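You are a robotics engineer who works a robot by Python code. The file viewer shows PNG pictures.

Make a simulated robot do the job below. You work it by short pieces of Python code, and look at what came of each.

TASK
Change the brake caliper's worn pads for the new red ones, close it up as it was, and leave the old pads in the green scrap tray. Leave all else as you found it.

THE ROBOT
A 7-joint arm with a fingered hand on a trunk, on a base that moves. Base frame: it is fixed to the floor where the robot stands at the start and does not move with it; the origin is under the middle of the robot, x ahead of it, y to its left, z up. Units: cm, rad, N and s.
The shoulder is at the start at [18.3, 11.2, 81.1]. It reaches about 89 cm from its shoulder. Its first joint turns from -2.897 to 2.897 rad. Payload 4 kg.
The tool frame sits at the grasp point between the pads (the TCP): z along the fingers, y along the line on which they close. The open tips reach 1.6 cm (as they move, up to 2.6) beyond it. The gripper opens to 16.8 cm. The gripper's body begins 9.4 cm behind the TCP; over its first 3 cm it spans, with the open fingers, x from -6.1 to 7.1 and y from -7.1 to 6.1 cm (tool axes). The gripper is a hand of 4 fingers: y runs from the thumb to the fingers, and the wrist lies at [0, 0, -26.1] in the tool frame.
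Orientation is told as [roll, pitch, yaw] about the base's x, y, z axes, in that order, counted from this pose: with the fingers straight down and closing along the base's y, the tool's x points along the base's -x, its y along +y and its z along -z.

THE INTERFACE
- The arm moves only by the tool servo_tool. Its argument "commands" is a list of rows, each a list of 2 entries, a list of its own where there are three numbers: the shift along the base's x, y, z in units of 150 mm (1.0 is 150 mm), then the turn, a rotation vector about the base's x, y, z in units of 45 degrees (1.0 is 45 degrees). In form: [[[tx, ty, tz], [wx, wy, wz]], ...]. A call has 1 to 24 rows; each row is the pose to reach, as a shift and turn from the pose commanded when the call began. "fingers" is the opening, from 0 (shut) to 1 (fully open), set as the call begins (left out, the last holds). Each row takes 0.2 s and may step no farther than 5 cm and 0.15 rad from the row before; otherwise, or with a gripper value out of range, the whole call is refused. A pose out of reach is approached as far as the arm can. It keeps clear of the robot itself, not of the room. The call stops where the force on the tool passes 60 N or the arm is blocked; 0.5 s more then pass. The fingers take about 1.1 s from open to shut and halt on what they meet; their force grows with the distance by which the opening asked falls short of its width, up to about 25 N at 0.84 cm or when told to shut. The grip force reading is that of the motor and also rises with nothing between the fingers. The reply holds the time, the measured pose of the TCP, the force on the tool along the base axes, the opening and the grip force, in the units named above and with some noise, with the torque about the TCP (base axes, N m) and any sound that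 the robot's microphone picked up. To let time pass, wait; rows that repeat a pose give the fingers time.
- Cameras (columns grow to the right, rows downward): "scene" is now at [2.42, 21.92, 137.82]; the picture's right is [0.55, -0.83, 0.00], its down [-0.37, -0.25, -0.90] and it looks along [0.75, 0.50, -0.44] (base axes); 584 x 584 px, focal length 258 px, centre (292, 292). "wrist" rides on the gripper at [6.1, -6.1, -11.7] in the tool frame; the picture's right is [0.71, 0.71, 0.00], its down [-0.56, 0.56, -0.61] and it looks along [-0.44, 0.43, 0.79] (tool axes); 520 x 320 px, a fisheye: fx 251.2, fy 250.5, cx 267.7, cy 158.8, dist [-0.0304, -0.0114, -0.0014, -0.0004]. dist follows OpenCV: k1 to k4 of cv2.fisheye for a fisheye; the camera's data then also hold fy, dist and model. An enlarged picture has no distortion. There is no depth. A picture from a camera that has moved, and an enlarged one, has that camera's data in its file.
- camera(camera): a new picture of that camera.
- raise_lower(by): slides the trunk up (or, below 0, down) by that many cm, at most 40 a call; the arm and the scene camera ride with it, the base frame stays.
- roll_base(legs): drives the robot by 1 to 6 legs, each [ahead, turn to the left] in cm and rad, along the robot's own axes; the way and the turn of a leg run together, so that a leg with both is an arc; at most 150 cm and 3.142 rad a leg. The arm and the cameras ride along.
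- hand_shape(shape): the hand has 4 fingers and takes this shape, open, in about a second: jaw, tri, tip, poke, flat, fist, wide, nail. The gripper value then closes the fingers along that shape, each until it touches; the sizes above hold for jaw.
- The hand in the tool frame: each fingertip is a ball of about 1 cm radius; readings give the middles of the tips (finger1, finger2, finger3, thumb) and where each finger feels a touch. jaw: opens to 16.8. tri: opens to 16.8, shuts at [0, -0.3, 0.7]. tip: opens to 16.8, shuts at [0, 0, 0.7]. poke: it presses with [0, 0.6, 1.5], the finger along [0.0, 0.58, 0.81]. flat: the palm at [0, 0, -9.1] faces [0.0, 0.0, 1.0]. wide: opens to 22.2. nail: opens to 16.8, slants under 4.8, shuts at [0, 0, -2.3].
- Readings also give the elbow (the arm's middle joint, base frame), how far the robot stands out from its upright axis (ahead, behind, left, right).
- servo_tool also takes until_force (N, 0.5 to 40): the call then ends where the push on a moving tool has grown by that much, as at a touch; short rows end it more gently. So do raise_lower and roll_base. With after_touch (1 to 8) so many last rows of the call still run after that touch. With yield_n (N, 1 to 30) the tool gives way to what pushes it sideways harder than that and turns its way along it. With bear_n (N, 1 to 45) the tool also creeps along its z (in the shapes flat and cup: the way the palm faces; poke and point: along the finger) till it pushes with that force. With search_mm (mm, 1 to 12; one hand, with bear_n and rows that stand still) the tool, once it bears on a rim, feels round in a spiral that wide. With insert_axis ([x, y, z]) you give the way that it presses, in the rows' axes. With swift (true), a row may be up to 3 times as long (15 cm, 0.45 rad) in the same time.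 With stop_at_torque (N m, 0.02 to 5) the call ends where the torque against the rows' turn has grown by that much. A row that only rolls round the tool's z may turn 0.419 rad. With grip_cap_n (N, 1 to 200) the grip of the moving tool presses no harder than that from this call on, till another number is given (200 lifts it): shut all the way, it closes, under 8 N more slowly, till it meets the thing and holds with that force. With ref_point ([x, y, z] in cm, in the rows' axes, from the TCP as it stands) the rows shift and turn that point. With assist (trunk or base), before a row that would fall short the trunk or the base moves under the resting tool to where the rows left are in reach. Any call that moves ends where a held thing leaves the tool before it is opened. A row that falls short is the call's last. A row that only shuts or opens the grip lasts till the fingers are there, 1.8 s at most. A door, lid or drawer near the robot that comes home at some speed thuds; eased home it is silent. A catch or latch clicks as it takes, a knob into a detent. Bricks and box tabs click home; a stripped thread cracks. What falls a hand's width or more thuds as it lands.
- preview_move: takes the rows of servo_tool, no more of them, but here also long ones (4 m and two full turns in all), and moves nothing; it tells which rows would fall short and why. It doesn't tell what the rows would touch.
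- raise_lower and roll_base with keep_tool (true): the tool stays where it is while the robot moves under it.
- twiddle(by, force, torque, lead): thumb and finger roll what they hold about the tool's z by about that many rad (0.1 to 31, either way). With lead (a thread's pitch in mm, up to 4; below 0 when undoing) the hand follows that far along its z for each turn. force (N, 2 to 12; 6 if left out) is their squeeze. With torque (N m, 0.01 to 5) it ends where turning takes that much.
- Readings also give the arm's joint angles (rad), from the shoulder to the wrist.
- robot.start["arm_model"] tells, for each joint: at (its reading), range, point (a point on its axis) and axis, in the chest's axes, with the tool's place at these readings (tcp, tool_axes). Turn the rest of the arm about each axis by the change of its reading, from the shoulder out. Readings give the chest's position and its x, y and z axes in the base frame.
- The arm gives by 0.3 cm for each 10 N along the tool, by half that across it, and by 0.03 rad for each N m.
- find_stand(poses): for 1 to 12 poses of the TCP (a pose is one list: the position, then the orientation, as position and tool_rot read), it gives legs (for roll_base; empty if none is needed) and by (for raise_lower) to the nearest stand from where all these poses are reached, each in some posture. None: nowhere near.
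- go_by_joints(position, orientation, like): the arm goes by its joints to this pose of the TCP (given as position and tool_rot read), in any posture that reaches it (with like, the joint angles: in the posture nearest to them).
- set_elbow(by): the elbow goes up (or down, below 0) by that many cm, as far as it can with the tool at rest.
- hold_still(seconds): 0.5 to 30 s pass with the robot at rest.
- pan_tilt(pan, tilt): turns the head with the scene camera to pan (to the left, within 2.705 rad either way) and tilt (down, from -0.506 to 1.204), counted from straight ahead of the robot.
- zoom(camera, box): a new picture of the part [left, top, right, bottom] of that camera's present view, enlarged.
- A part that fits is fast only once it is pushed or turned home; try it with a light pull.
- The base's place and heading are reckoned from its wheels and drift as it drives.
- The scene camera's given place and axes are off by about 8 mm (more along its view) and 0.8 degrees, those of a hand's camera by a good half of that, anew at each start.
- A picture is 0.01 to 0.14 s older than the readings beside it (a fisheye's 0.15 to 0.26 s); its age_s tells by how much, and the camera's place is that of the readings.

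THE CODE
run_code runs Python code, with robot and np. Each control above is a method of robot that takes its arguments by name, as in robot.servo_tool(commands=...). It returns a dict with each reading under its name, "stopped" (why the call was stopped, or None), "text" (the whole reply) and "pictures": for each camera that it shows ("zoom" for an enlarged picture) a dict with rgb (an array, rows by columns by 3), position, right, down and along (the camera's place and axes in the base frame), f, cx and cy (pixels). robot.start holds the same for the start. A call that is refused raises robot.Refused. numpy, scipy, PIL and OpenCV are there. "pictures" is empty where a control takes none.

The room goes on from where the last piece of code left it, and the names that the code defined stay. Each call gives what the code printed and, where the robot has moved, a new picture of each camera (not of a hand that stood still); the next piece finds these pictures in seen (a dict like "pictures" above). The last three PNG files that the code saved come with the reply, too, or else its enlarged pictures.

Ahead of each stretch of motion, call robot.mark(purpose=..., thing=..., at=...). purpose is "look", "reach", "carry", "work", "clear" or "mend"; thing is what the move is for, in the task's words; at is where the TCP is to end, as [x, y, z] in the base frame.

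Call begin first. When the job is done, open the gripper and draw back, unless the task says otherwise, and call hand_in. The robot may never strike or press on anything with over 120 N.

Request:
begin()

```text
The code runs in /workdir/runs/start0.
clock: 0.0
position: [3.83, 36.7, 103.97]
tool_rot: [-0.001, 0.0, 0.001]
contact_force: [0.6, 0.4, -0.2]
wrist_torque: [-0.04, 0.0, 0.01]
grip_width: 16.77
grasp_force: 0.0
shape: jaw
fingertips: [[9.27, 0.02, 0.67], [-0.07, 9.34, 0.71], [-9.24, 0.01, 0.77], [0.02, -9.27, 0.76]]
joint angles: [-0.74, -1.346, 0.033, 1.124, 0.003, 1.984, 0.513]
elbow: [16.12, 15.49, 115.13]
trunk travel left (down, up): [-37.5, 21.5]
robot x, y, heading: [-0.04, 0.04, 0.001]
stands out: [25.9, 25.5, 47.1, 26.7]
chest position: [0.07, 0.13, 89.14]
chest axes: [[1.0, 0.0, 0.0], [0.0, 1.0, -0.0002], [0.0, 0.0002, 1.0]]
head pan, tilt: [0.586, 0.461]
at 0 s; pictures: scene, wrist
```

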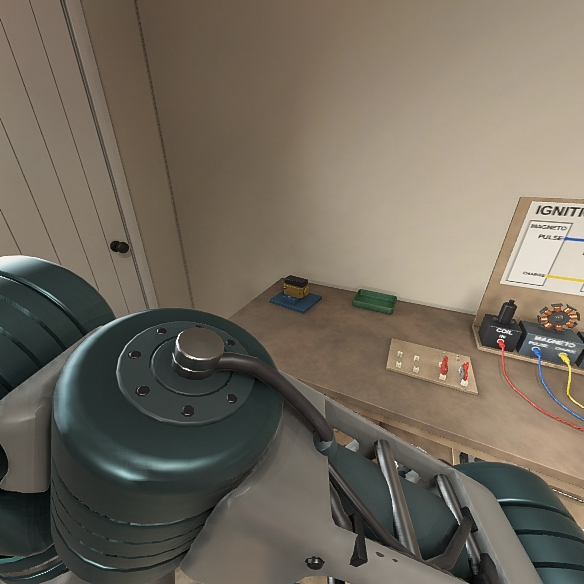

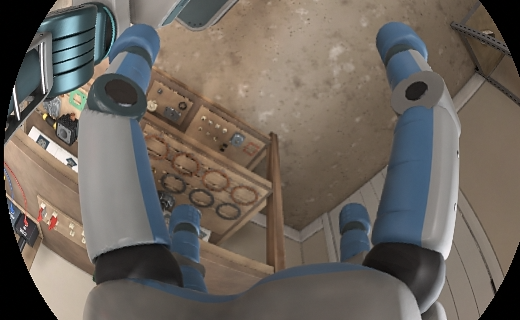

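```python
import numpy as np
from PIL import Image
print(robot.start.keys())
print(robot.start['arm_model'])
for k,v in robot.start['pictures'].items():
    print(k,{a:b for a,b in v.items() if a!='rgb'})
z1=robot.zoom(camera='scene',box=[255,255,335,335])
z2=robot.zoom(camera='scene',box=[380,315,490,425])
z3=robot.zoom(camera='scene',box=[240,220,500,480])
print(z1['text'])
print({a:b for a,b in z1['pictures']['zoom'].items() if a!='rgb'}, z1['pictures']['zoom']['rgb'].shape)
```

```text
dict_keys(['stopped', 'text', 'clock', 'position', 'tool_rot', 'contact_force', 'wrist_torque', 'grip_width', 'grasp_force', 'shape', 'fingertips', 'joint angles', 'elbow', 'trunk travel left (down, up)', 'robot x, y, heading', 'stands out', 'chest position', 'chest axes', 'head pan, tilt', 'pictures', 'arm_model'])
{'at': [-0.74072, -1.34582, 0.03299, 1.12434, 0.00279, 1.98426, 0.51313], 'range': [[-2.86234, 2.86234], [-2.35619, 2.35619], [-1.46608, 2.05949], [0.03491, 2.56563], [-1.46608, 1.46608], [-2.00713, 2.00713], [-3.00197, 3.00197]], 'point': [[6.0, -0.01, -15.97], [18.25, 11.19, -7.97], [18.25, 11.19, 0.01], [16.05, 15.06, 26.1], [7.21, 30.65, 37.9], [3.85, 36.63, 40.9], [3.84, 36.62, 33.9]], 'axis': [[0.0, 0.0002, -1.0], [0.0, 0.0002, -1.0], [-0.8699, -0.4932, -0.0001], [-0.8699, -0.4932, -0.0001], [-0.1981, 0.3496, -0.9157], [-0.8712, -0.4909, 0.0011], [-0.001, -0.0005, -1.0]], 'slides': [False, False, False, False, False, False, False], 'tcp': [3.83, 36.62, 14.83], 'tool_axes': [[-1.0, 0.0001, 0.001], [0.0001, 1.0, -0.0005], [-0.001, -0.0005, -1.0]]}
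scene {'position': array([  2.42,  21.92, 137.82]), 'right': array([ 5.532e-01, -8.331e-01,  2.000e-04]), 'down': array([-0.3703, -0.246 , -0.8957]), 'along': array([ 0.7463,  0.4954, -0.4446]), 'f': 258.5, 'cx': 292.0, 'cy': 292.0, 'age_s': 0.038}
wrist {'position': array([ -2.38,  30.5 , 115.62]), 'right': array([-0.7074,  0.7069,  0.0015]), 'down': array([0.5589, 0.5579, 0.6134]), 'along': array([ 0.4327,  0.4348, -0.7898]), 'f': 251.2, 'cx': 267.7, 'cy': 158.8, 'fy': 250.5, 'dist': array([-0.0304, -0.0114, -0.0014, -0.0004]), 'model': 'fisheye', 'age_s': 0.192}
7.30 times; it has an f, cx and cy of its own
{'position': array([  2.42,  21.92, 137.82]), 'right': array([ 5.532e-01, -8.331e-01,  2.000e-04]), 'down': array([-0.3703, -0.246 , -0.8957]), 'along': array([ 0.7463,  0.4954, -0.4446]), 'f': 1887.4, 'cx': 270.1, 'cy': 270.1, 'age_s': 0.038} (584, 584, 3)
at 0 s; pictures: 002_zoom.png, 003_zoom.png, 004_zoom.png
```

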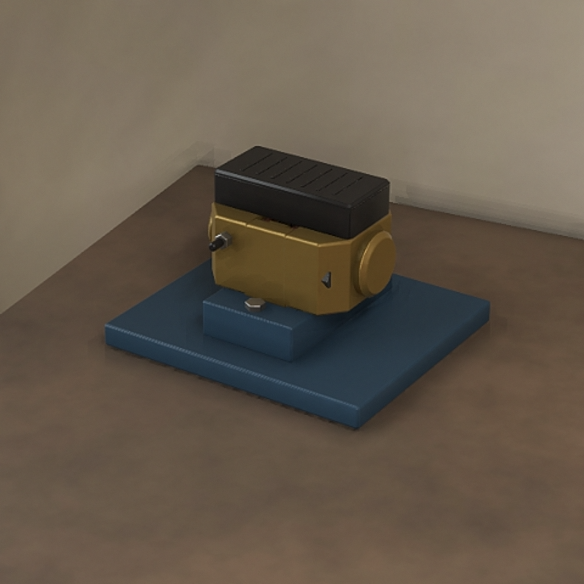

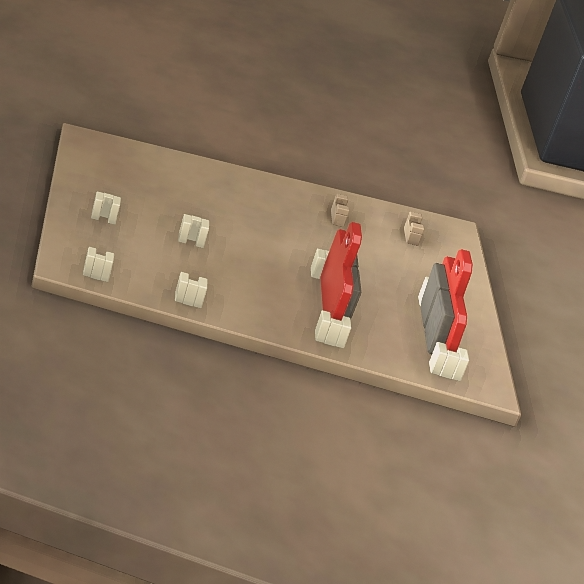

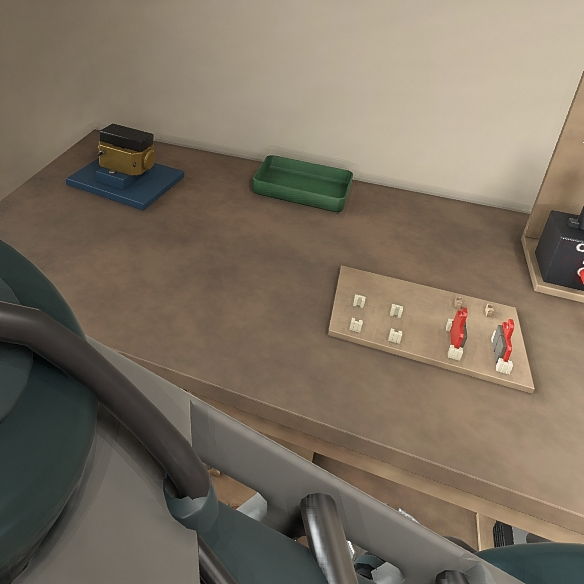

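```python
import cv2
from scipy.spatial.transform import Rotation as Rot
np.set_printoptions(precision=3,suppress=True,linewidth=160)
def ray(p,u,v):
    if p.get('model')=='fisheye':
        K=np.array([[p['f'],0,p['cx']],[0,p['fy'],p['cy']],[0,0,1.]])
        x,y=cv2.fisheye.undistortPoints(np.array([[[u,v]]],float),K,np.array(p['dist'],float))[0,0]
    else:
        x=(u-p['cx'])/p['f']; y=(v-p['cy'])/p['f']
    d=np.array(p['along'])+x*np.array(p['right'])+y*np.array(p['down'])
    return np.array(p['position'],float), d/np.linalg.norm(d)
def onz(p,u,v,z):
    o,d=ray(p,u,v); return o+d*(z-o[2])/d[2]
def tri(*obs):
    A=np.zeros((3,3));b=np.zeros(3);rs=[]
    for p,u,v in obs:
        o,d=ray(p,u,v);M=np.eye(3)-np.outer(d,d);A+=M;b+=M@o;rs.append((o,M))
    X=np.linalg.solve(A,b)
    return X,[round(float(np.linalg.norm(M@(X-o))),2) for o,M in rs]
def proj(p,X):
    X=np.atleast_2d(X)-np.array(p['position'])
    c=np.stack([X@np.array(p['right']),X@np.array(p['down']),X@np.array(p['along'])],1)
    if p.get('model')=='fisheye':
        r=np.hypot(c[:,0],c[:,1]);th=np.arctan2(r,c[:,2]);k=p['dist']
        td=th*(1+k[0]*th**2+k[1]*th**4+k[2]*th**6+k[3]*th**8)
        return np.stack([p['cx']+p['f']*td*c[:,0]/r,p['cy']+p['fy']*td*c[:,1]/r],1)
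    return np.stack([p['cx']+p['f']*c[:,0]/c[:,2],p['cy']+p['f']*c[:,1]/c[:,2]],1)
def Z(cam,box):
    return robot.zoom(camera=cam,box=[float(b) for b in box])['pictures']['zoom']
z1=z1['pictures']['zoom'];z2=z2['pictures']['zoom'];z3=z3['pictures']['zoom']
w0=Z('wrist',[10,170,110,270])
z4=Z('scene',[275,268,317,310])
z5=Z('scene',[428,342,484,398])
```

```text
at 0 s; pictures: 005_zoom.png, 006_zoom.png, 007_zoom.png
```

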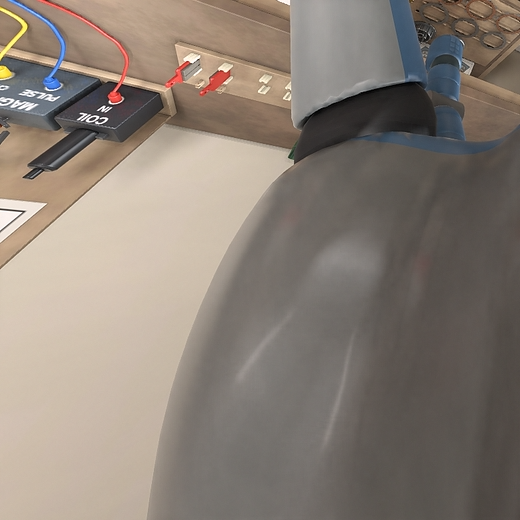

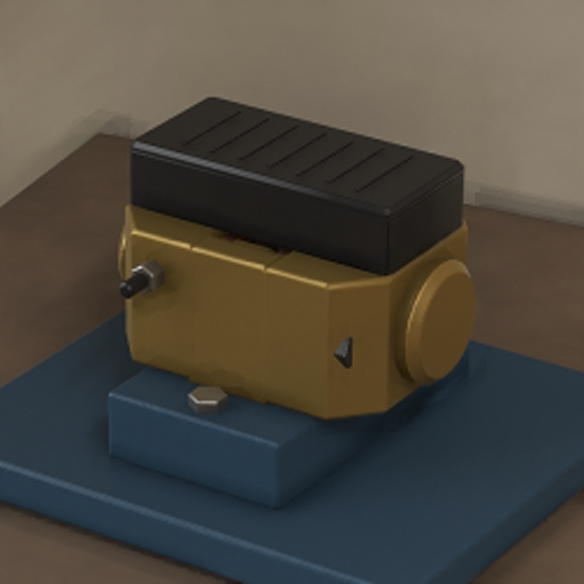

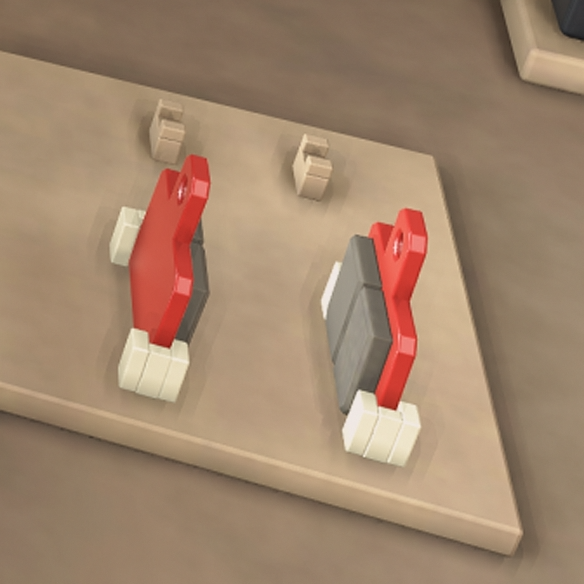

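```python
print(tri((z2,520,414),(w0,175,43)))
print(tri((z5,410,212),(w0,166,84)))
print(tri((z5,197,158),(w0,200,94)))
for zt in (70,75,80):
    print(zt)
    for n,(p,u,v) in dict(bFL=(z2,33,288),bFR=(z2,517,426),bBL=(z2,63,130),bBR=(z2,476,228),cFL=(z1,105,345),cFR=(z1,358,428),cBR=(z1,489,318),tblcorner=(z1,197,166),trayFL=(z3,255,193),trayFR=(z3,343,211),edge1=(z3,90,338),edge2=(z3,584,515),wall=(z3,525,212)).items():
        print('  ',n,onz(p,u,v,zt))
```

```text
(array([67.515,  9.572, 86.428]), [0.68, 0.68])
(array([71.566, 13.069, 91.391]), [0.41, 0.41])
(array([70.328, 17.855, 91.8  ]), [0.49, 0.49])
70
   bFL [82.156 33.187 70.   ]
   bFR [86.556  4.994 70.   ]
   bBL [101.748  36.22   70.   ]
   bBR [106.428   7.828  70.   ]
   cFL [ 98.92  100.806  70.   ]
   cFR [99.163 78.839 70.   ]
   cBR [118.677  78.888  70.   ]
   tblcorner [130.318 114.8    70.   ]
   trayFL [120.491  60.985  70.   ]
   trayFR [123.628  41.462  70.   ]
   edge1 [59.999 65.379 70.   ]
   edge2 [68.643 -0.326 70.   ]
   wall [145.725   7.431  70.   ]
75
   bFL [76.277 32.356 75.   ]
   bFR [80.353  6.242 75.   ]
   bBL [94.425 35.165 75.   ]
   bBR [98.76   8.867 75.   ]
   cFL [91.805 94.991 75.   ]
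   cFR [92.031 74.643 75.   ]
   cBR [110.106  74.688  75.   ]
   tblcorner [120.889 107.952  75.   ]
   trayFL [111.787  58.105  75.   ]
   trayFR [114.692  40.021  75.   ]
   edge1 [55.754 62.175 75.   ]
   edge2 [63.76   1.314 75.   ]
   wall [135.16    8.499  75.   ]
80
   bFL [70.399 31.525 80.   ]
   bFR [74.15   7.489 80.   ]
   bBL [87.102 34.111 80.   ]
   bBR [91.092  9.906 80.   ]
   cFL [84.691 89.175 80.   ]
   cFR [84.898 70.446 80.   ]
   cBR [101.535  70.488  80.   ]
   tblcorner [111.46  101.105  80.   ]
   trayFL [103.082  55.224  80.   ]
   trayFR [105.756  38.581  80.   ]
   edge1 [51.509 58.971 80.   ]
   edge2 [58.878  2.954 80.   ]
   wall [124.595   9.567  80.   ]
at 0 s; pictures: none, as the robot has not moved
```

```python
wa=Z('wrist',[130,40,370,280])
wb=Z('wrist',[280,0,520,240])
wc=Z('wrist',[20,40,240,260])
W0=robot.start['pictures']['wrist'];S0=robot.start['pictures']['scene']
for n,uv in dict(leg=(274,135),corner=(301,235),wall2=(385,175),wall3=(470,85),shelf=(455,25),base=(200,28)).items(): print(n,onz(W0,*uv,0))
```

```text
leg [46.909 84.94   0.   ]
corner [ 97.127 168.321   0.   ]
wall2 [ 14.954 159.833  -0.   ]
wall3 [-70.372 142.431   0.   ]
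shelf [-77.292 100.939   0.   ]
base [29.159 18.525  0.   ]
at 0 s; pictures: 008_zoom.png, 009_zoom.png, 010_zoom.png
```

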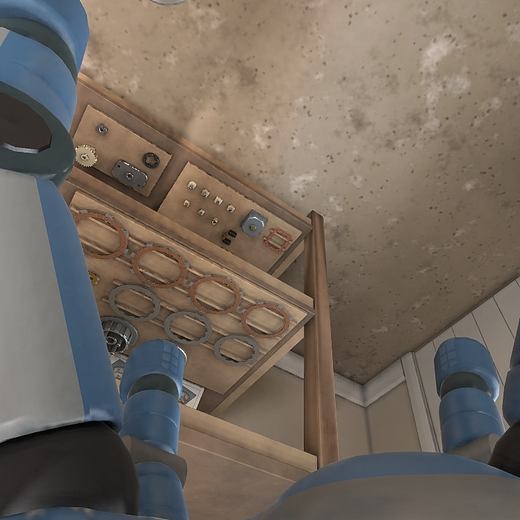

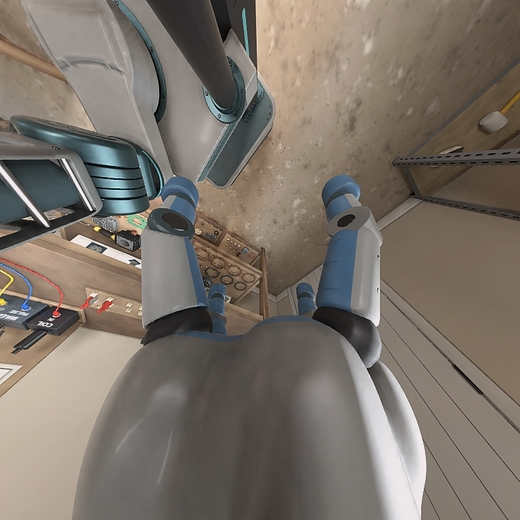

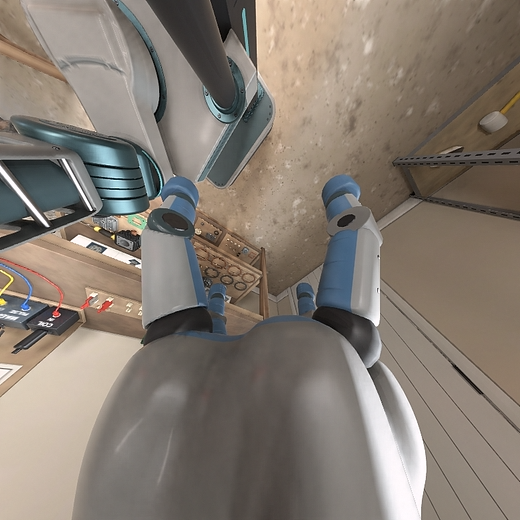

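```python
robot.mark(purpose='reach',thing="brake caliper's cover",at=[3.8,36.7,122.0])
r=robot.raise_lower(by=18)
print(r['text'])
y1=Z('scene',[255,290,335,370])
y2=Z('scene',[360,355,470,465])
y3=Z('scene',[230,260,490,520])
```

```text
clock: 2.6
position: [3.83, 36.77, 121.76]
tool_rot: [-0.003, -0.001, 0.001]
contact_force: [0.1, 0.4, 0.3]
wrist_torque: [-0.01, 0.0, -0.01]
grip_width: 16.77
grasp_force: 0.0
shape: jaw
fingertips: [[9.27, 0.02, 0.67], [-0.07, 9.34, 0.71], [-9.24, 0.01, 0.77], [0.02, -9.27, 0.76]]
joint angles: [-0.749, -1.335, 0.033, 1.119, 0.003, 1.991, 0.511]
elbow: [15.98, 15.09, 132.79]
trunk travel left (down, up): [-55.5, 3.5]
robot x, y, heading: [-0.04, 0.04, 0.001]
stands out: [25.8, 25.5, 47.2, 26.7]
chest position: [0.09, -0.1, 106.82]
chest axes: [[1.0, 0.0, 0.0], [0.0, 1.0, -0.0004], [0.0, 0.0004, 1.0]]
head pan, tilt: [0.586, 0.461]
at 3 s; pictures: scene, wrist, 012_zoom.png, 013_zoom.png, 014_zoom.png
```

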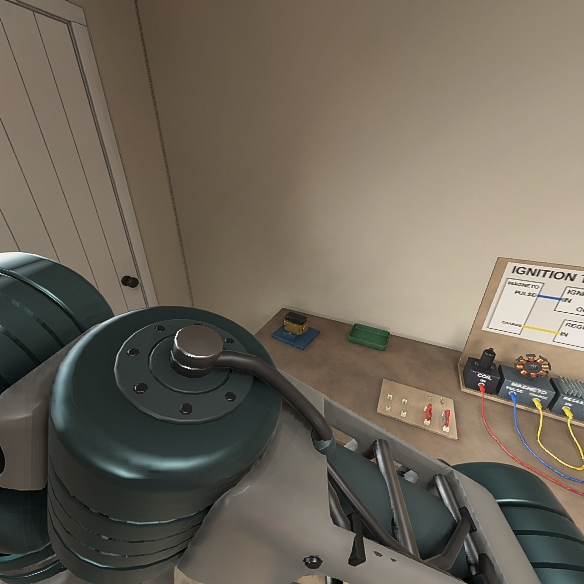

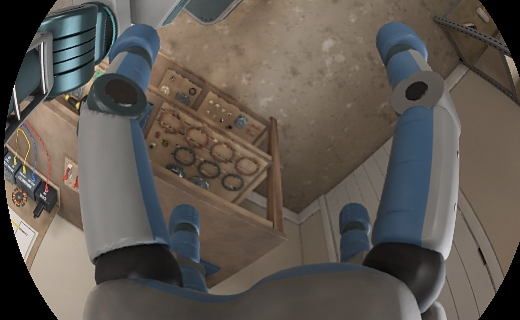

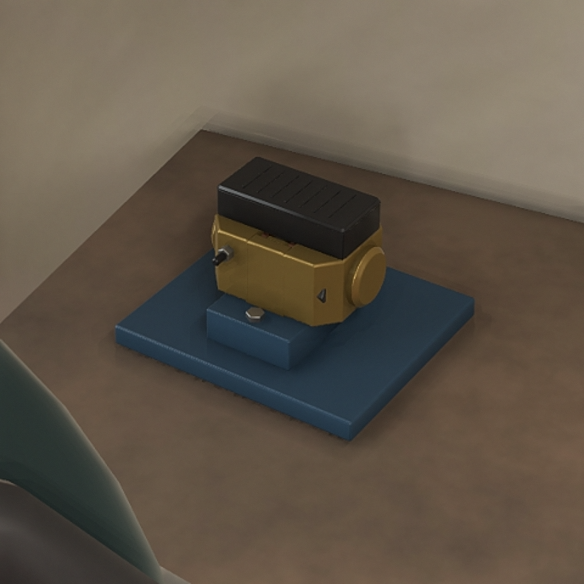

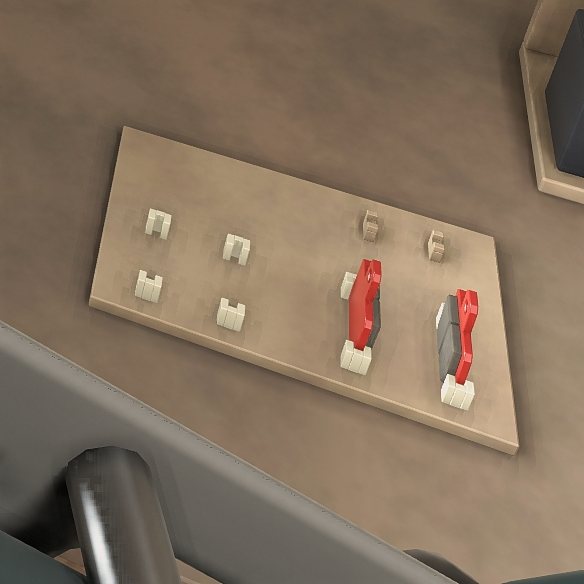

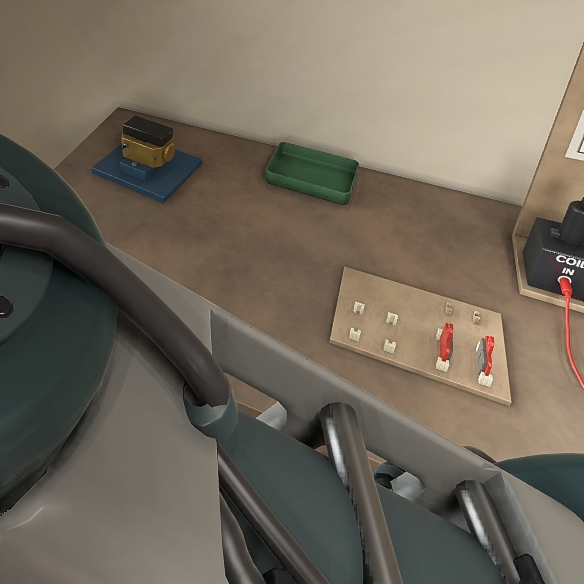

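```python
S1=seen['scene'];W1=seen['wrist']
print(S1['position'],S1['along'])
P={}
for n,a in dict(cFL=((z1,105,326),(y1,116,328)),cFR=((z1,358,409),(y1,350,423)),cBR=((z1,489,302),(y1,474,300)),bolt=((z1,255,302),(y1,255,313)),
  covFL=((z1,215,171),(y1,218,187)),covFR=((z1,351,207),(y1,343,231)),covBR=((z1,389,180),(y1,380,200)),covBL=((z1,258,146),(y1,259,156)),tc=((z1,197,166),(y1,201,130)),
  bFL=((z2,33,278),(y2,90,297)),bFR=((z2,520,414),(y2,518,446)),bBL=((z2,63,124),(y2,124,127)),bBR=((z2,476,222),(y2,495,237)),
  earL=((z2,355,225),(y2,375,262)),earR=((z2,464,252),(y2,469,292)),trFL=((z3,253,178),(y3,266,172)),trFR=((z3,345,199),(y3,349,194)),trBR=((z3,353,173),(y3,359,162)),trBL=((z3,268,156),(y3,280,143))).items():
    P[n],e=tri(*a);print(n,P[n],e)
```

```text
[  2.42  21.96 155.58] [ 0.746  0.495 -0.445]
cFL [75.891 81.953 87.418] [0.03, 0.03]
cFR [76.428 65.56  87.073] [0.06, 0.06]
cBR [90.481 65.161 87.474] [0.03, 0.03]
bolt [78.753 73.645 90.097] [0.05, 0.05]
covFL [81.521 78.178 95.853] [0.04, 0.04]
covFR [81.608 69.371 95.832] [0.08, 0.08]
covBR [85.194 69.072 96.174] [0.03, 0.03]
covBL [85.918 78.2   95.833] [0.01, 0.01]
tc [101.216  93.693  85.425] [0.02, 0.02]
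bFL [63.537 30.681 86.475] [0.02, 0.02]
bFR [66.492  9.123 86.907] [0.01, 0.01]
bBL [77.882 32.868 86.718] [0.01, 0.01]
bBR [81.34  11.31  86.737] [0.02, 0.02]
earL [69.797 17.459 91.88 ] [0.05, 0.05]
earR [70.323 12.892 92.018] [0.08, 0.08]
trFL [89.735 51.465 90.447] [0.02, 0.02]
trFR [93.664 36.833 89.072] [0.13, 0.13]
trBR [106.563  38.371  87.916] [0.06, 0.06]
trBL [103.227  53.68   88.672] [0.08, 0.08]
at 3 s; pictures: none, as the robot has not moved
```

```python
from scipy.optimize import least_squares
AM=robot.start['arm_model']
R0=np.diag([-1.,1,-1])
def Rof(rpy): return Rot.from_euler('xyz',rpy).as_matrix()@R0
def rpyof(R): return Rot.from_matrix(R@R0.T).as_euler('xyz')
def fk(q,chest=np.zeros(3),C=np.eye(3),allp=False):
    R=np.eye(3);t=np.zeros(3);pts=[]
    for i in range(7):
        p=np.array(AM['point'][i]);a=np.array(AM['axis'][i]);a=a/np.linalg.norm(a)
        pts.append(C@(R@p+t)+chest)
        Ri=Rot.from_rotvec(a*(q[i]-AM['at'][i])).as_matrix()
        t=R@(p-Ri@p)+t;R=R@Ri
    X=C@(R@np.array(AM['tcp'])+t)+chest;T=C@R@np.array(AM['tool_axes']).T
    return (X,T,np.array(pts)) if allp else (X,T)
lo=np.array(AM['range'])[:,0];hi=np.array(AM['range'])[:,1]
def ik(X,T,q0,chest,C,w=0.02):
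    def f(q):
        x,t=fk(q,chest,C)
        return np.r_[x-X,30*Rot.from_matrix(t@T.T).as_rotvec(),w*(q-q0)]
    s=least_squares(f,np.clip(q0,lo+.01,hi-.01),bounds=(lo,hi))
    return s.x,np.linalg.norm(s.fun[:6])
print(fk(r['joint angles'],np.array(r['chest position']))[0],r['position'])
print(fk(np.zeros(7),allp=True))
poses=[[83.5,73.7,94,0,0,0],[83.5,73.7,104,0,0,1.57],[83.5,82,94,0,0,1.57],[70,15,91,0,0,0.15],[79,15,88,0,0,1.72],[97,45,92,0,-0.35,0]]
f=robot.find_stand(poses=poses);print(f['text'])
h=0.131;C=Rot.from_euler('z',h).as_matrix();ch=np.array([16.15,47.5,106.8])
for p in poses:
    print(p,*ik(np.array(p[:3]),Rof(p[3:]),np.array([0.3,0,0.8,1.,0,1.2,0]),ch,C))
def drive(legs,x=0,y=0,h=0,n=20):
    out=[]
    for L,a in legs:
        for i in range(n):
            x+=L/n*np.cos(h+a/n/2);y+=L/n*np.sin(h+a/n/2);h+=a/n;out.append((x,y,h))
    return np.array(out)
def legs_of(v): return [[4,v[0]],[v[1],0],[28,0.131-v[0]]]
s=least_squares(lambda v:drive(legs_of(v))[-1,:2]-[16.15,47.5],[1.5,25]);L=legs_of(s.x);print(L)
o=drive(L);nn=np.array([.991,.130]);hh=o[:,2]-0.131
print((o[:,:2]@nn+25.9*abs(np.cos(hh))+26.7*abs(np.sin(hh))).max())
```

```text
[  3.947  36.556 121.782] [3.83, 36.77, 121.76]
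(array([22.601, -0.039, 80.94 ]), array([[-0., -1.,  0.],
       [ 1., -0., -0.],
       [ 0.,  0.,  1.]]), array([[  6.   ,  -0.01 , -15.97 ],
       [ 22.599,  -0.012,  -7.972],
       [ 22.601,  -0.014,   0.008],
       [ 26.194,  -0.017,  26.23 ],
       [ 22.593,  -0.021,  47.383],
       [ 22.603,  -0.028,  54.87 ],
       [ 22.608,  -0.025,  61.87 ]]))
legs: None
by: None
[83.5, 73.7, 94, 0, 0, 0] [ 0.019 -0.372  0.838  0.914  0.001  1.39  -1.089] 6.983279692001146e-05
[83.5, 73.7, 104, 0, 0, 1.57] [-0.353  0.058  0.762  0.721  0.561  1.622  3.002] 1.9773041128840858
[83.5, 82, 94, 0, 0, 1.57] [-0.442  0.005  1.108  0.43   0.704  1.578  3.002] 1.1978161048063827
[70, 15, 91, 0, 0, 0.15] [ 0.958 -0.306  0.496  1.594  0.     1.051 -2.243] 5.186375960116557e-05
[79, 15, 88, 0, 0, 1.72] [0.326 0.303 1.295 0.275 1.204 1.571 1.29 ] 3.5716253088879154e-05
[97, 45, 92, 0, -0.35, 0] [ 0.349 -0.224  0.81   1.088  0.004  0.894 -1.568] 3.23560232625938e-05
[[4, np.float64(1.6563244581240462)], [np.float64(25.197710829018494), 0], [28, np.float64(-1.5253244581240462)]]
49.39167172389311
at 3 s; pictures: scene, wrist
```

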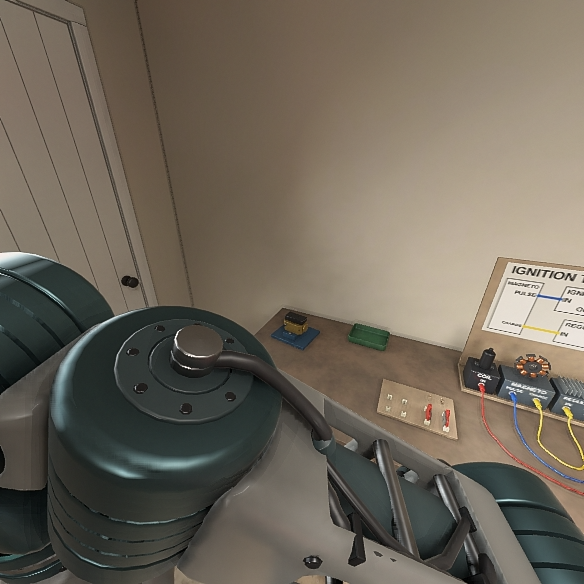

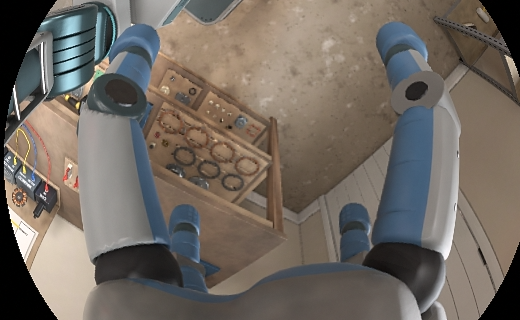

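```python
poses=[[83.5,73.7,94,0,0,0],[83.5,73.7,104,0,0,-1.57],[83.5,82,96,0,0,-1.57],[70,15,91,0,0,0.15],[79,15,88,0,0,-1.42],[97,45,92,0,-0.35,0]]
for sub in (poses,poses[:3],poses[3:5],poses[:5]):
    f=robot.find_stand(poses=sub);print(f['text'], drive(f['legs'])[-1] if f['legs'] else None)
for p in poses:
    print(p,*ik(np.array(p[:3]),Rof(p[3:]),np.array([0.3,0,0.8,1.,0,1.2,0]),ch,C))
```

```text
legs: None
by: None None
legs: [[0.0, 1.326], [61.85, 0.0], [0.0, -1.326]]
by: 0.0 [14.99  60.006 -0.   ]
legs: [[15.0, 0.0]]
by: 0.0 [15.  0.  0.]
legs: None
by: None None
[83.5, 73.7, 94, 0, 0, 0] [ 0.019 -0.372  0.838  0.914  0.001  1.39  -1.089] 6.983279692001146e-05
[83.5, 73.7, 104, 0, 0, -1.57] [-0.213 -0.065  0.891  0.467 -0.001  1.784  0.409] 0.00016009898905972313
[83.5, 82, 96, 0, 0, -1.57] [-0.371  0.     1.156  0.261 -0.002  1.72   0.503] 0.19805956654777188
[70, 15, 91, 0, 0, 0.15] [ 0.958 -0.306  0.496  1.594  0.     1.051 -2.243] 5.186375960116557e-05
[79, 15, 88, 0, 0, -1.42] [ 0.609  0.068  0.819  1.158  0.     1.164 -0.697] 1.826746859804483e-05
[97, 45, 92, 0, -0.35, 0] [ 0.349 -0.224  0.81   1.088  0.004  0.894 -1.568] 3.23560232625938e-05
at 3 s; pictures: scene, wrist
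```

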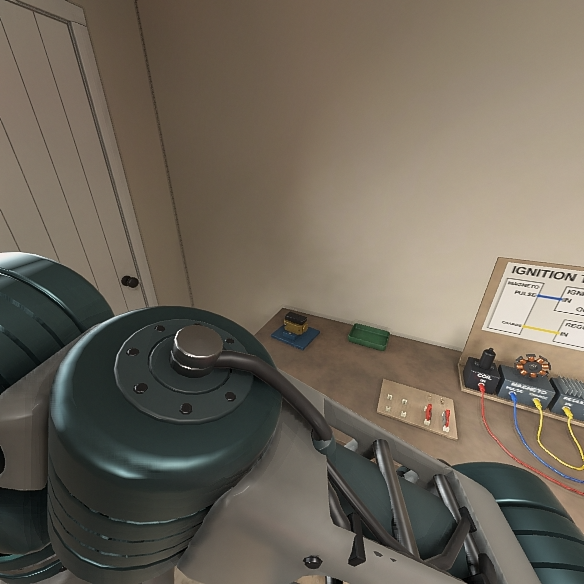

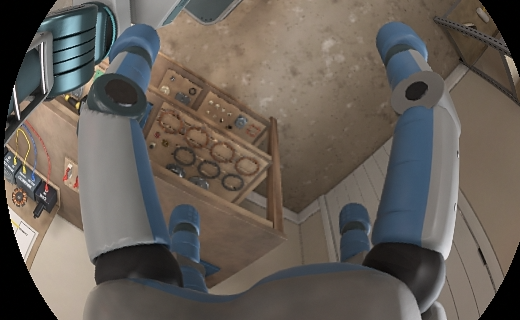

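```python
tgt=[16.8,52.6]
s=least_squares(lambda v:drive(legs_of(v))[-1,:2]-tgt,[1.5,25]);L=[[float(a),float(b)] for a,b in legs_of(s.x)];print(L)
o=drive(L);hh=o[:,2]-0.131
print((o[:,:2]@nn+25.9*abs(np.cos(hh))+26.7*abs(np.sin(hh))).max())
robot.mark(purpose='reach',thing="brake caliper's cover",at=[15.8,89.5,121.8])
r=robot.roll_base(legs=L)
print(r['text'])
```

```text
[[4.0, 1.631383348081738], [30.418142138103143, 0.0], [28.0, -1.500383348081738]]
50.60742808347511
clock: 12.5
position: [17.29, 88.74, 121.89]
tool_rot: [-0.001, 0.001, 0.111]
contact_force: [-0.1, 0.2, -0.5]
wrist_torque: [0.02, 0.02, 0.01]
grip_width: 16.77
grasp_force: 0.0
shape: jaw
fingertips: [[9.27, 0.02, 0.67], [-0.07, 9.34, 0.71], [-9.24, 0.01, 0.77], [0.02, -9.27, 0.76]]
joint angles: [-0.75, -1.333, 0.033, 1.115, 0.003, 1.993, 0.51]
elbow: [31.74, 68.75, 133.12]
trunk travel left (down, up): [-55.2, 3.8]
robot x, y, heading: [17.92, 52.17, 0.114]
stands out: [26.1, 25.5, 47.2, 26.7]
chest position: [17.7, 52.0, 106.83]
chest axes: [[0.9937, 0.1123, -0.0002], [-0.1123, 0.9937, -0.0002], [0.0001, 0.0002, 1.0]]
head pan, tilt: [0.586, 0.461]
cut short: leg 3
at 12 s; pictures: scene, wrist
```

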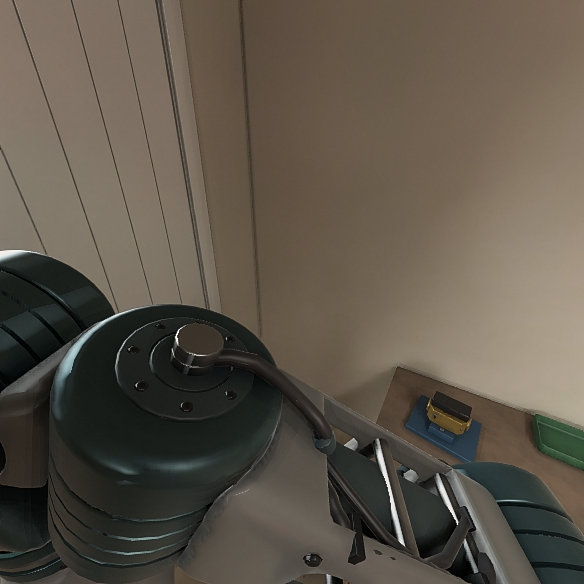

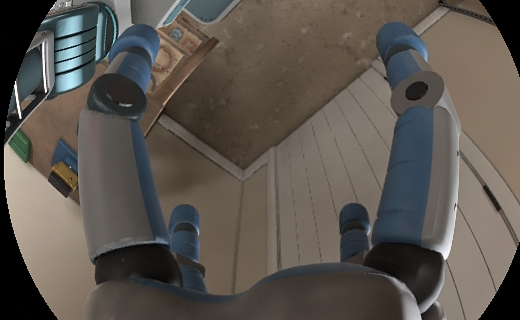

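```python
print(r['stopped'], r.keys())
S2=seen['scene'];W2=seen['wrist']
print({a:b for a,b in S2.items() if a!='rgb'})
x1=Z('scene',[400,375,490,465])
x2=Z('scene',[422,385,478,441])
x3=Z('wrist',[140,0,240,100])
for n in ('cFL','cFR','cBR','covFL','covFR','covBR','covBL','bolt'): print(n,proj(x1,P[n]))
```

```text
None dict_keys(['stopped', 'text', 'clock', 'position', 'tool_rot', 'contact_force', 'wrist_torque', 'grip_width', 'grasp_force', 'shape', 'fingertips', 'joint angles', 'elbow', 'trunk travel left (down, up)', 'robot x, y, heading', 'stands out', 'chest position', 'chest axes', 'head pan, tilt', 'cut short', 'pictures'])
{'position': array([ 17.63,  73.99, 155.58]), 'right': array([ 0.643, -0.766,  0.   ]), 'down': array([-0.341, -0.286, -0.896]), 'along': array([ 0.686,  0.576, -0.445]), 'f': 258.5, 'cx': 292.0, 'cy': 292.0, 'age_s': 0.045}
cFL [[  2.228 334.021]]
cFR [[425.539 574.655]]
cBR [[495.812 325.694]]
covFL [[172.271 165.365]]
covFR [[405.002 279.435]]
covBR [[432.084 219.857]]
covBL [[199.507 104.306]]
bolt [[236.343 359.866]]
at 12 s; pictures: 025_zoom.png, 026_zoom.png, 027_zoom.png
```

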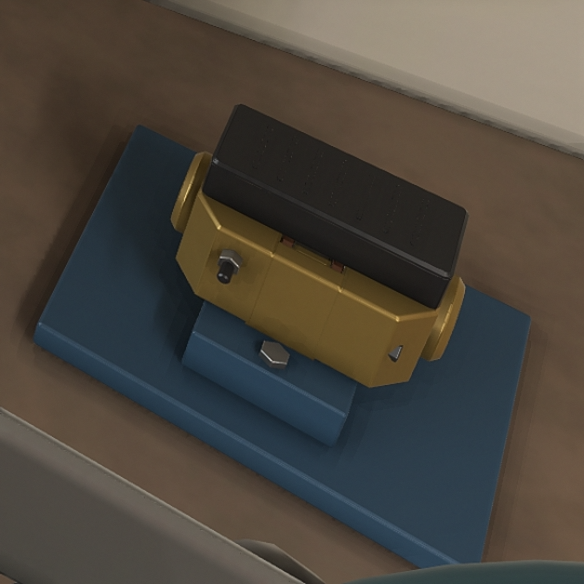

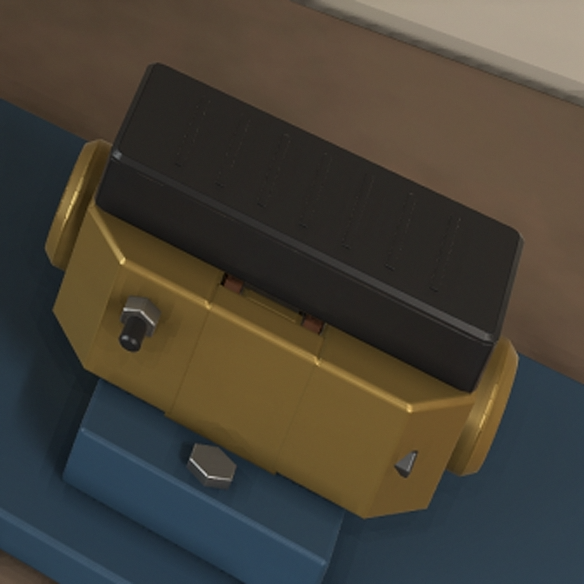

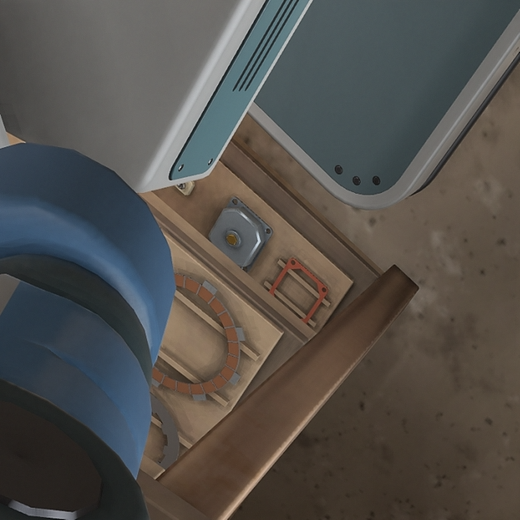

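```python
cov=np.array([onz(x2,u,v,95.9) for u,v in [(111,154),(496,342),(524,233),(153,60)]]);print(cov,cov.mean(0))
print([onz(x1,u,v,87.2) for u,v in [(36,325),(138,124),(531,317)]])
robot.mark(purpose='look',thing='brake caliper, scrap tray and new pads',at=r['position'])
r=robot.pan_tilt(pan=-0.42,tilt=0.75)
print(r['text'])
```

```text
[[82.836 76.931 95.9  ]
 [82.828 67.959 95.9  ]
 [87.07  67.956 95.9  ]
 [87.085 76.899 95.9  ]] [84.954 72.436 95.9  ]
[array([77.499, 80.975, 87.2  ]), array([92.39 , 80.863, 87.2  ]), array([92.304, 63.974, 87.2  ])]
clock: 14.1
position: [17.27, 88.73, 121.89]
tool_rot: [-0.001, 0.0, 0.111]
contact_force: [0.2, -0.5, -0.2]
wrist_torque: [0.0, 0.02, 0.03]
grip_width: 16.77
grasp_force: 0.0
shape: jaw
fingertips: [[9.27, 0.02, 0.67], [-0.07, 9.34, 0.71], [-9.24, 0.01, 0.77], [0.02, -9.27, 0.76]]
joint angles: [-0.75, -1.333, 0.033, 1.115, 0.003, 1.993, 0.51]
elbow: [31.74, 68.75, 133.12]
trunk travel left (down, up): [-55.2, 3.8]
robot x, y, heading: [17.92, 52.17, 0.114]
stands out: [26.1, 25.5, 47.2, 26.7]
chest position: [17.69, 52.0, 106.83]
chest axes: [[0.9937, 0.1123, 0.0], [-0.1123, 0.9937, -0.0002], [0.0, 0.0002, 1.0]]
head pan, tilt: [-0.419, 0.75]
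at 14 s; pictures: scene, wrist
```

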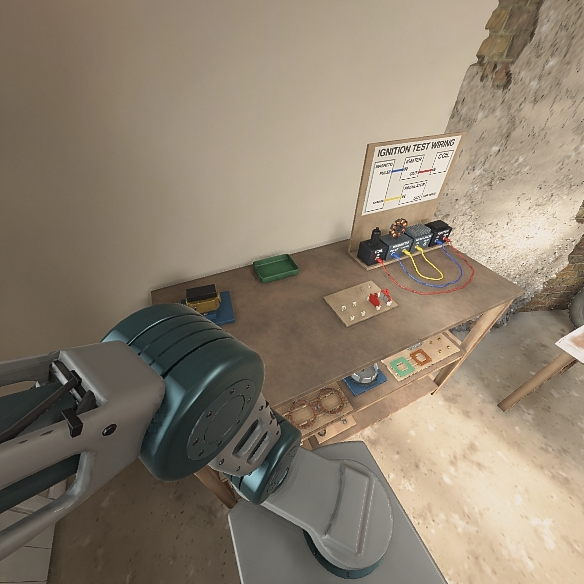

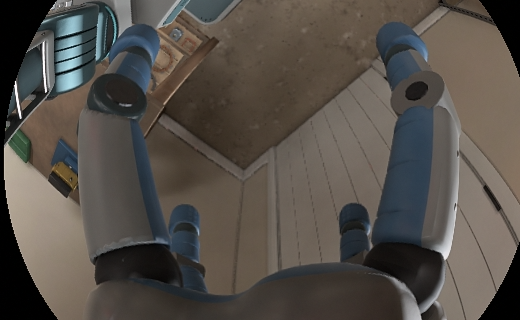

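```python
S3=seen['scene']
s3a=Z('scene',[175,268,245,338]);s3b=Z('scene',[318,262,404,348])
def chest(r): return np.array(r['chest position']),np.array(r['chest axes']).T
A=np.array([78,75,107.]);TA=Rof([0,0,-np.pi/2])
q,e=ik(A,TA,np.array([0.35,-0.9,0.8,.8,0,1.5,0.3]),*chest(r),w=0.3);print(q,e)
robot.mark(purpose='reach',thing="brake caliper's cover",at=[84.5,72.4,94.0])
r=robot.go_by_joints(position=A.tolist(),orientation=[0,0,-np.pi/2],like=q.tolist())
print(r['text'])
```

```text
[ 0.358 -0.85   0.64   0.798  0.001  1.703  0.603] 0.006429149202946069
clock: 16.4
position: [78.02, 75.0, 106.97]
tool_rot: [-0.003, -0.001, -1.572]
contact_force: [0.0, -0.5, 0.1]
wrist_torque: [-0.02, -0.01, -0.02]
grip_width: 16.77
grasp_force: 0.0
shape: jaw
fingertips: [[9.27, 0.02, 0.67], [-0.07, 9.34, 0.71], [-9.24, 0.01, 0.77], [0.02, -9.27, 0.76]]
joint angles: [0.307, -0.785, 0.604, 0.864, 0.002, 1.677, 0.592]
elbow: [54.8, 59.44, 126.56]
trunk travel left (down, up): [-55.2, 3.8]
robot x, y, heading: [17.92, 52.17, 0.114]
stands out: [73.1, 25.5, 26.7, 26.7]
chest position: [17.66, 51.89, 106.97]
chest axes: [[0.9937, 0.1122, 0.0], [-0.1122, 0.9937, 0.0], [0.0, 0.0, 1.0]]
head pan, tilt: [-0.419, 0.75]
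at 16 s; pictures: scene, wrist, 030_zoom.png, 031_zoom.png
```

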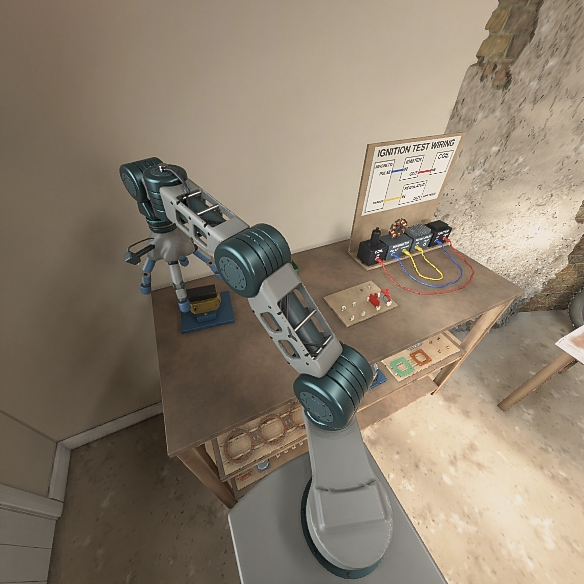

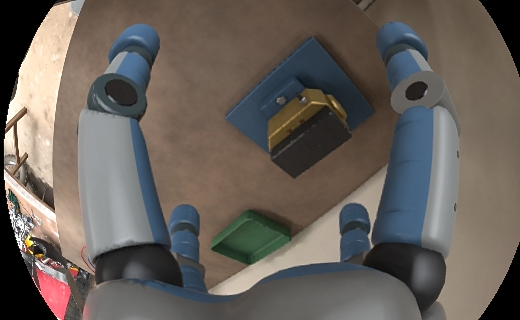

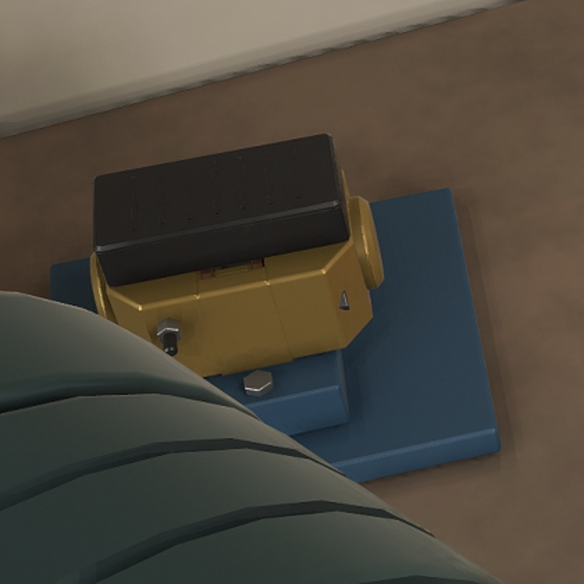

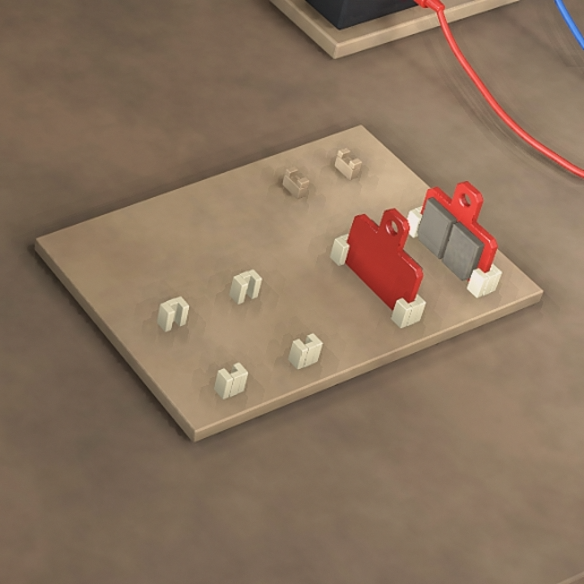

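```python
LOG={}
def keep(name,p,r):
    p=dict(p);p['tcp']=np.array(r['position']);p['T']=Rof(r['tool_rot']);p['tips']=np.array(r['fingertips']);p['q']=np.array(r['joint angles']);p['chest']=np.array(r['chest position']);LOG[name]=p;return p
def ZP(cam,X,half,name=None):
    p=robot.camera(camera=cam)['pictures'][cam]
    u,v=proj(p,X)[0]
    z=Z(cam,[u-half,v-half,u+half,v+half])
    return keep(name,z,r) if name else z
keep('wA0',seen['wrist'],r)
wA=keep('wA',Z('wrist',[220,30,380,190]),r)
wA2=keep('wA2',Z('wrist',[258,82,358,182]),r)
sA=keep('sA',Z('scene',[170,272,240,342]),r)
for p in (wA,wA2,seen['wrist']): print({a:b for a,b in p.items() if a!='rgb'},p['rgb'].shape)
```

```text
{'position': array([ 71.9 ,  81.08, 118.82]), 'right': array([ 0.708,  0.707, -0.002]), 'down': array([ 0.559, -0.558,  0.614]), 'along': array([ 0.432, -0.436, -0.789]), 'f': 681.4, 'cx': 147.1, 'cy': 427.4, 'age_s': 0.193, 'tcp': array([ 78.02,  75.  , 106.97]), 'T': array([[ 0.001,  1.   , -0.003],
       [ 1.   , -0.001, -0.001],
       [-0.001, -0.003, -1.   ]]), 'tips': array([[ 9.27,  0.02,  0.67],
       [-0.07,  9.34,  0.71],
       [-9.24,  0.01,  0.77],
       [ 0.02, -9.27,  0.76]]), 'q': array([ 0.307, -0.785,  0.604,  0.864,  0.002,  1.677,  0.592]), 'chest': array([ 17.66,  51.89, 106.97])} (520, 520, 3)
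{'position': array([ 71.9 ,  81.08, 118.82]), 'right': array([ 0.708,  0.707, -0.002]), 'down': array([ 0.559, -0.558,  0.614]), 'along': array([ 0.432, -0.436, -0.789]), 'f': 1203.2, 'cx': 47.9, 'cy': 402.7, 'age_s': 0.193, 'tcp': array([ 78.02,  75.  , 106.97]), 'T': array([[ 0.001,  1.   , -0.003],
       [ 1.   , -0.001, -0.001],
       [-0.001, -0.003, -1.   ]]), 'tips': array([[ 9.27,  0.02,  0.67],
       [-0.07,  9.34,  0.71],
       [-9.24,  0.01,  0.77],
       [ 0.02, -9.27,  0.76]]), 'q': array([ 0.307, -0.785,  0.604,  0.864,  0.002,  1.677,  0.592]), 'chest': array([ 17.66,  51.89, 106.97])} (520, 520, 3)
{'position': array([ 71.9 ,  81.08, 118.82]), 'right': array([ 0.708,  0.707, -0.002]), 'down': array([ 0.559, -0.558,  0.614]), 'along': array([ 0.432, -0.436, -0.789]), 'f': 251.2, 'cx': 267.7, 'cy': 158.8, 'fy': 250.5, 'dist': array([-0.03 , -0.011, -0.001, -0.   ]), 'model': 'fisheye', 'age_s': 0.193} (320, 520, 3)
at 16 s; pictures: 034_zoom.png, 035_zoom.png, 036_zoom.png
```

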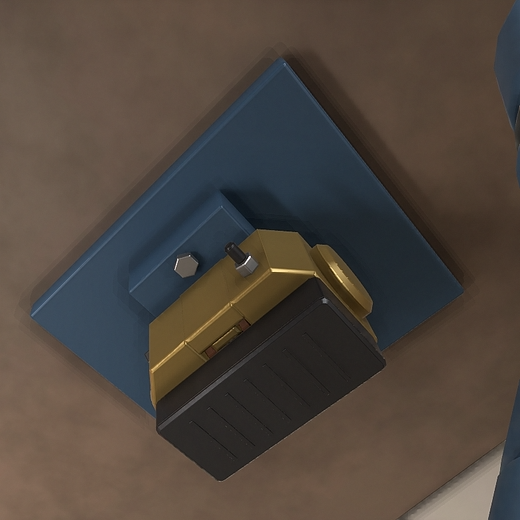

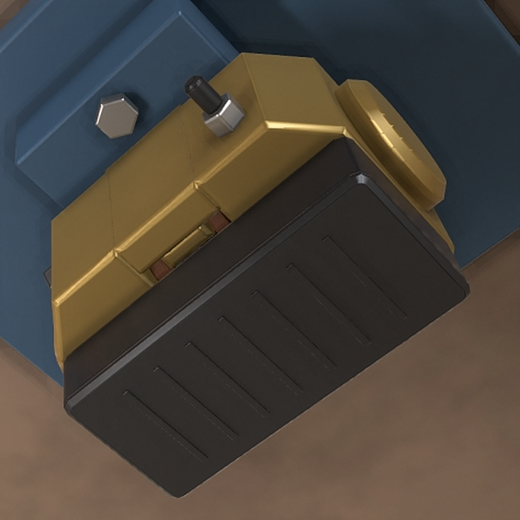

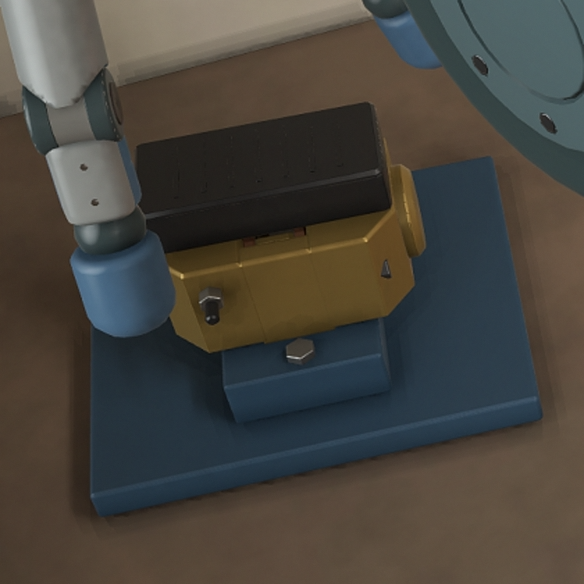

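```python
from scipy.spatial.transform import Slerp
from scipy.interpolate import PchipInterpolator
def cur(): return np.array(r['position'],float),Rof(r['tool_rot'])
def mkrows(wps,step=3.5,astep=0.12,n=None,ease=True,X0=None,T0=None):
    if X0 is None: X0,T0=cur()
    Xs=[X0];Vs=[np.zeros(3)]
    for w in wps:
        Xs.append(np.array(w[0],float))
        Vs.append(Vs[-1] if w[1] is None else Rot.from_matrix(w[1]@T0.T).as_rotvec())
    Xs=np.array(Xs);Vs=np.array(Vs)
    d=np.maximum(np.maximum(np.linalg.norm(np.diff(Xs,axis=0),axis=1)/step,np.linalg.norm(np.diff(Vs,axis=0),axis=1)/astep),1e-3)
    s=np.r_[0,np.cumsum(d)]
    F=PchipInterpolator(s,np.c_[Xs-X0,Vs]) if len(s)>2 else (lambda t:np.outer(t/s[-1],np.r_[Xs[1]-X0,Vs[1]]))
    if n is None: n=int(np.ceil(s[-1]*(1.15 if ease else 1)))+(1 if ease else 0)
    n=max(1,min(n,24))
    t=np.arange(1,n+1)/n
    if ease: t=0.65*t+0.35*(3*t**2-2*t**3)
    Y=F(t*s[-1])
    dd=np.diff(np.r_[np.zeros((1,6)),Y],axis=0)
    assert np.linalg.norm(dd[:,:3],axis=1).max()<5 and np.linalg.norm(dd[:,3:],axis=1).max()<0.15,(np.linalg.norm(dd[:,:3],axis=1).max(),np.linalg.norm(dd[:,3:],axis=1).max())
    return [[(y[:3]/15).tolist(),(y[3:]/(np.pi/4)).tolist()] for y in Y]
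SKIP=('robot x','stands out','chest axes','head pan','elbow','shape')
def show(r): print(' | '.join(l for l in r['text'].split('\n') if not l.startswith(SKIP)), '| STOPPED:',r['stopped'])
def go(wps,step=3.5,astep=0.12,n=None,ease=True,hold=0,**kw):
    global r
    rows=mkrows(wps,step,astep,n,ease);rows+= [rows[-1]]*hold
    r=robot.servo_tool(commands=rows,**kw);show(r);return r
def still(n=1,**kw):
    global r
    r=robot.servo_tool(commands=[[[0,0,0],[0,0,0]]]*n,**kw);show(r);return r
for n,a in dict(FL=((wA2,361,179),(s3a,96,249)),FR=((wA2,66,404),(s3a,342,203)),BR=((wA2,178,496),(s3a,331,134)),BL=((wA2,469,291),(s3a,96,176)),bolt=((wA2,117,116),(s3a,258,381))).items(): print(n,*tri(*a))
robot.mark(purpose='reach',thing="brake caliper's cover",at=[84.5,72.4,94.3])
go([([84.3,72.4,100.0],TA)],fingers=0.72)
wB=ZP('wrist',[84.5,72.4,94],75,'wB');keep('wB0',r['pictures']['wrist'],r);
```

```text
FL [83.737 78.116 96.919] [0.77, 0.77]
FR [84.012 69.454 96.423] [0.53, 0.53]
BR [87.772 69.522 96.793] [0.48, 0.48]
BL [87.16  78.083 97.493] [0.6, 0.6]
bolt [81.725 73.79  90.32 ] [0.8, 0.8]
clock: 17.9 | position: [84.53, 72.4, 99.96] | tool_rot: [-0.003, -0.001, -1.572] | contact_force: [-0.7, -0.5, 0.8] | wrist_torque: [-0.05, 0.0, -0.02] | grip_width: 11.49 | grasp_force: 0.1 | fingertips: [[6.56, 0.02, 0.75], [0.03, 6.48, 0.74], [-6.64, -0.03, 0.65], [0.02, -6.84, 0.66]] | joint angles: [0.25, -0.595, 0.778, 0.801, -0.019, 1.566, 0.478] | joints allow a turn about the tool's z of: [3.491, -4.189] | trunk travel left (down, up): [-55.2, 3.8] | chest position: [17.56, 52.05, 106.48] | STOPPED: None
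Traceback (most recent call last):
  File "code14", line 35, in <module>
    wB=ZP('wrist',[84.5,72.4,94],75,'wB');keep('wB0',r['pictures']['wrist'],r);
                                                     ~~~~~~~~~~~~~^^^^^^^^^
KeyError: 'wrist'
at 18 s; pictures: scene, wrist, 039_zoom.png
```

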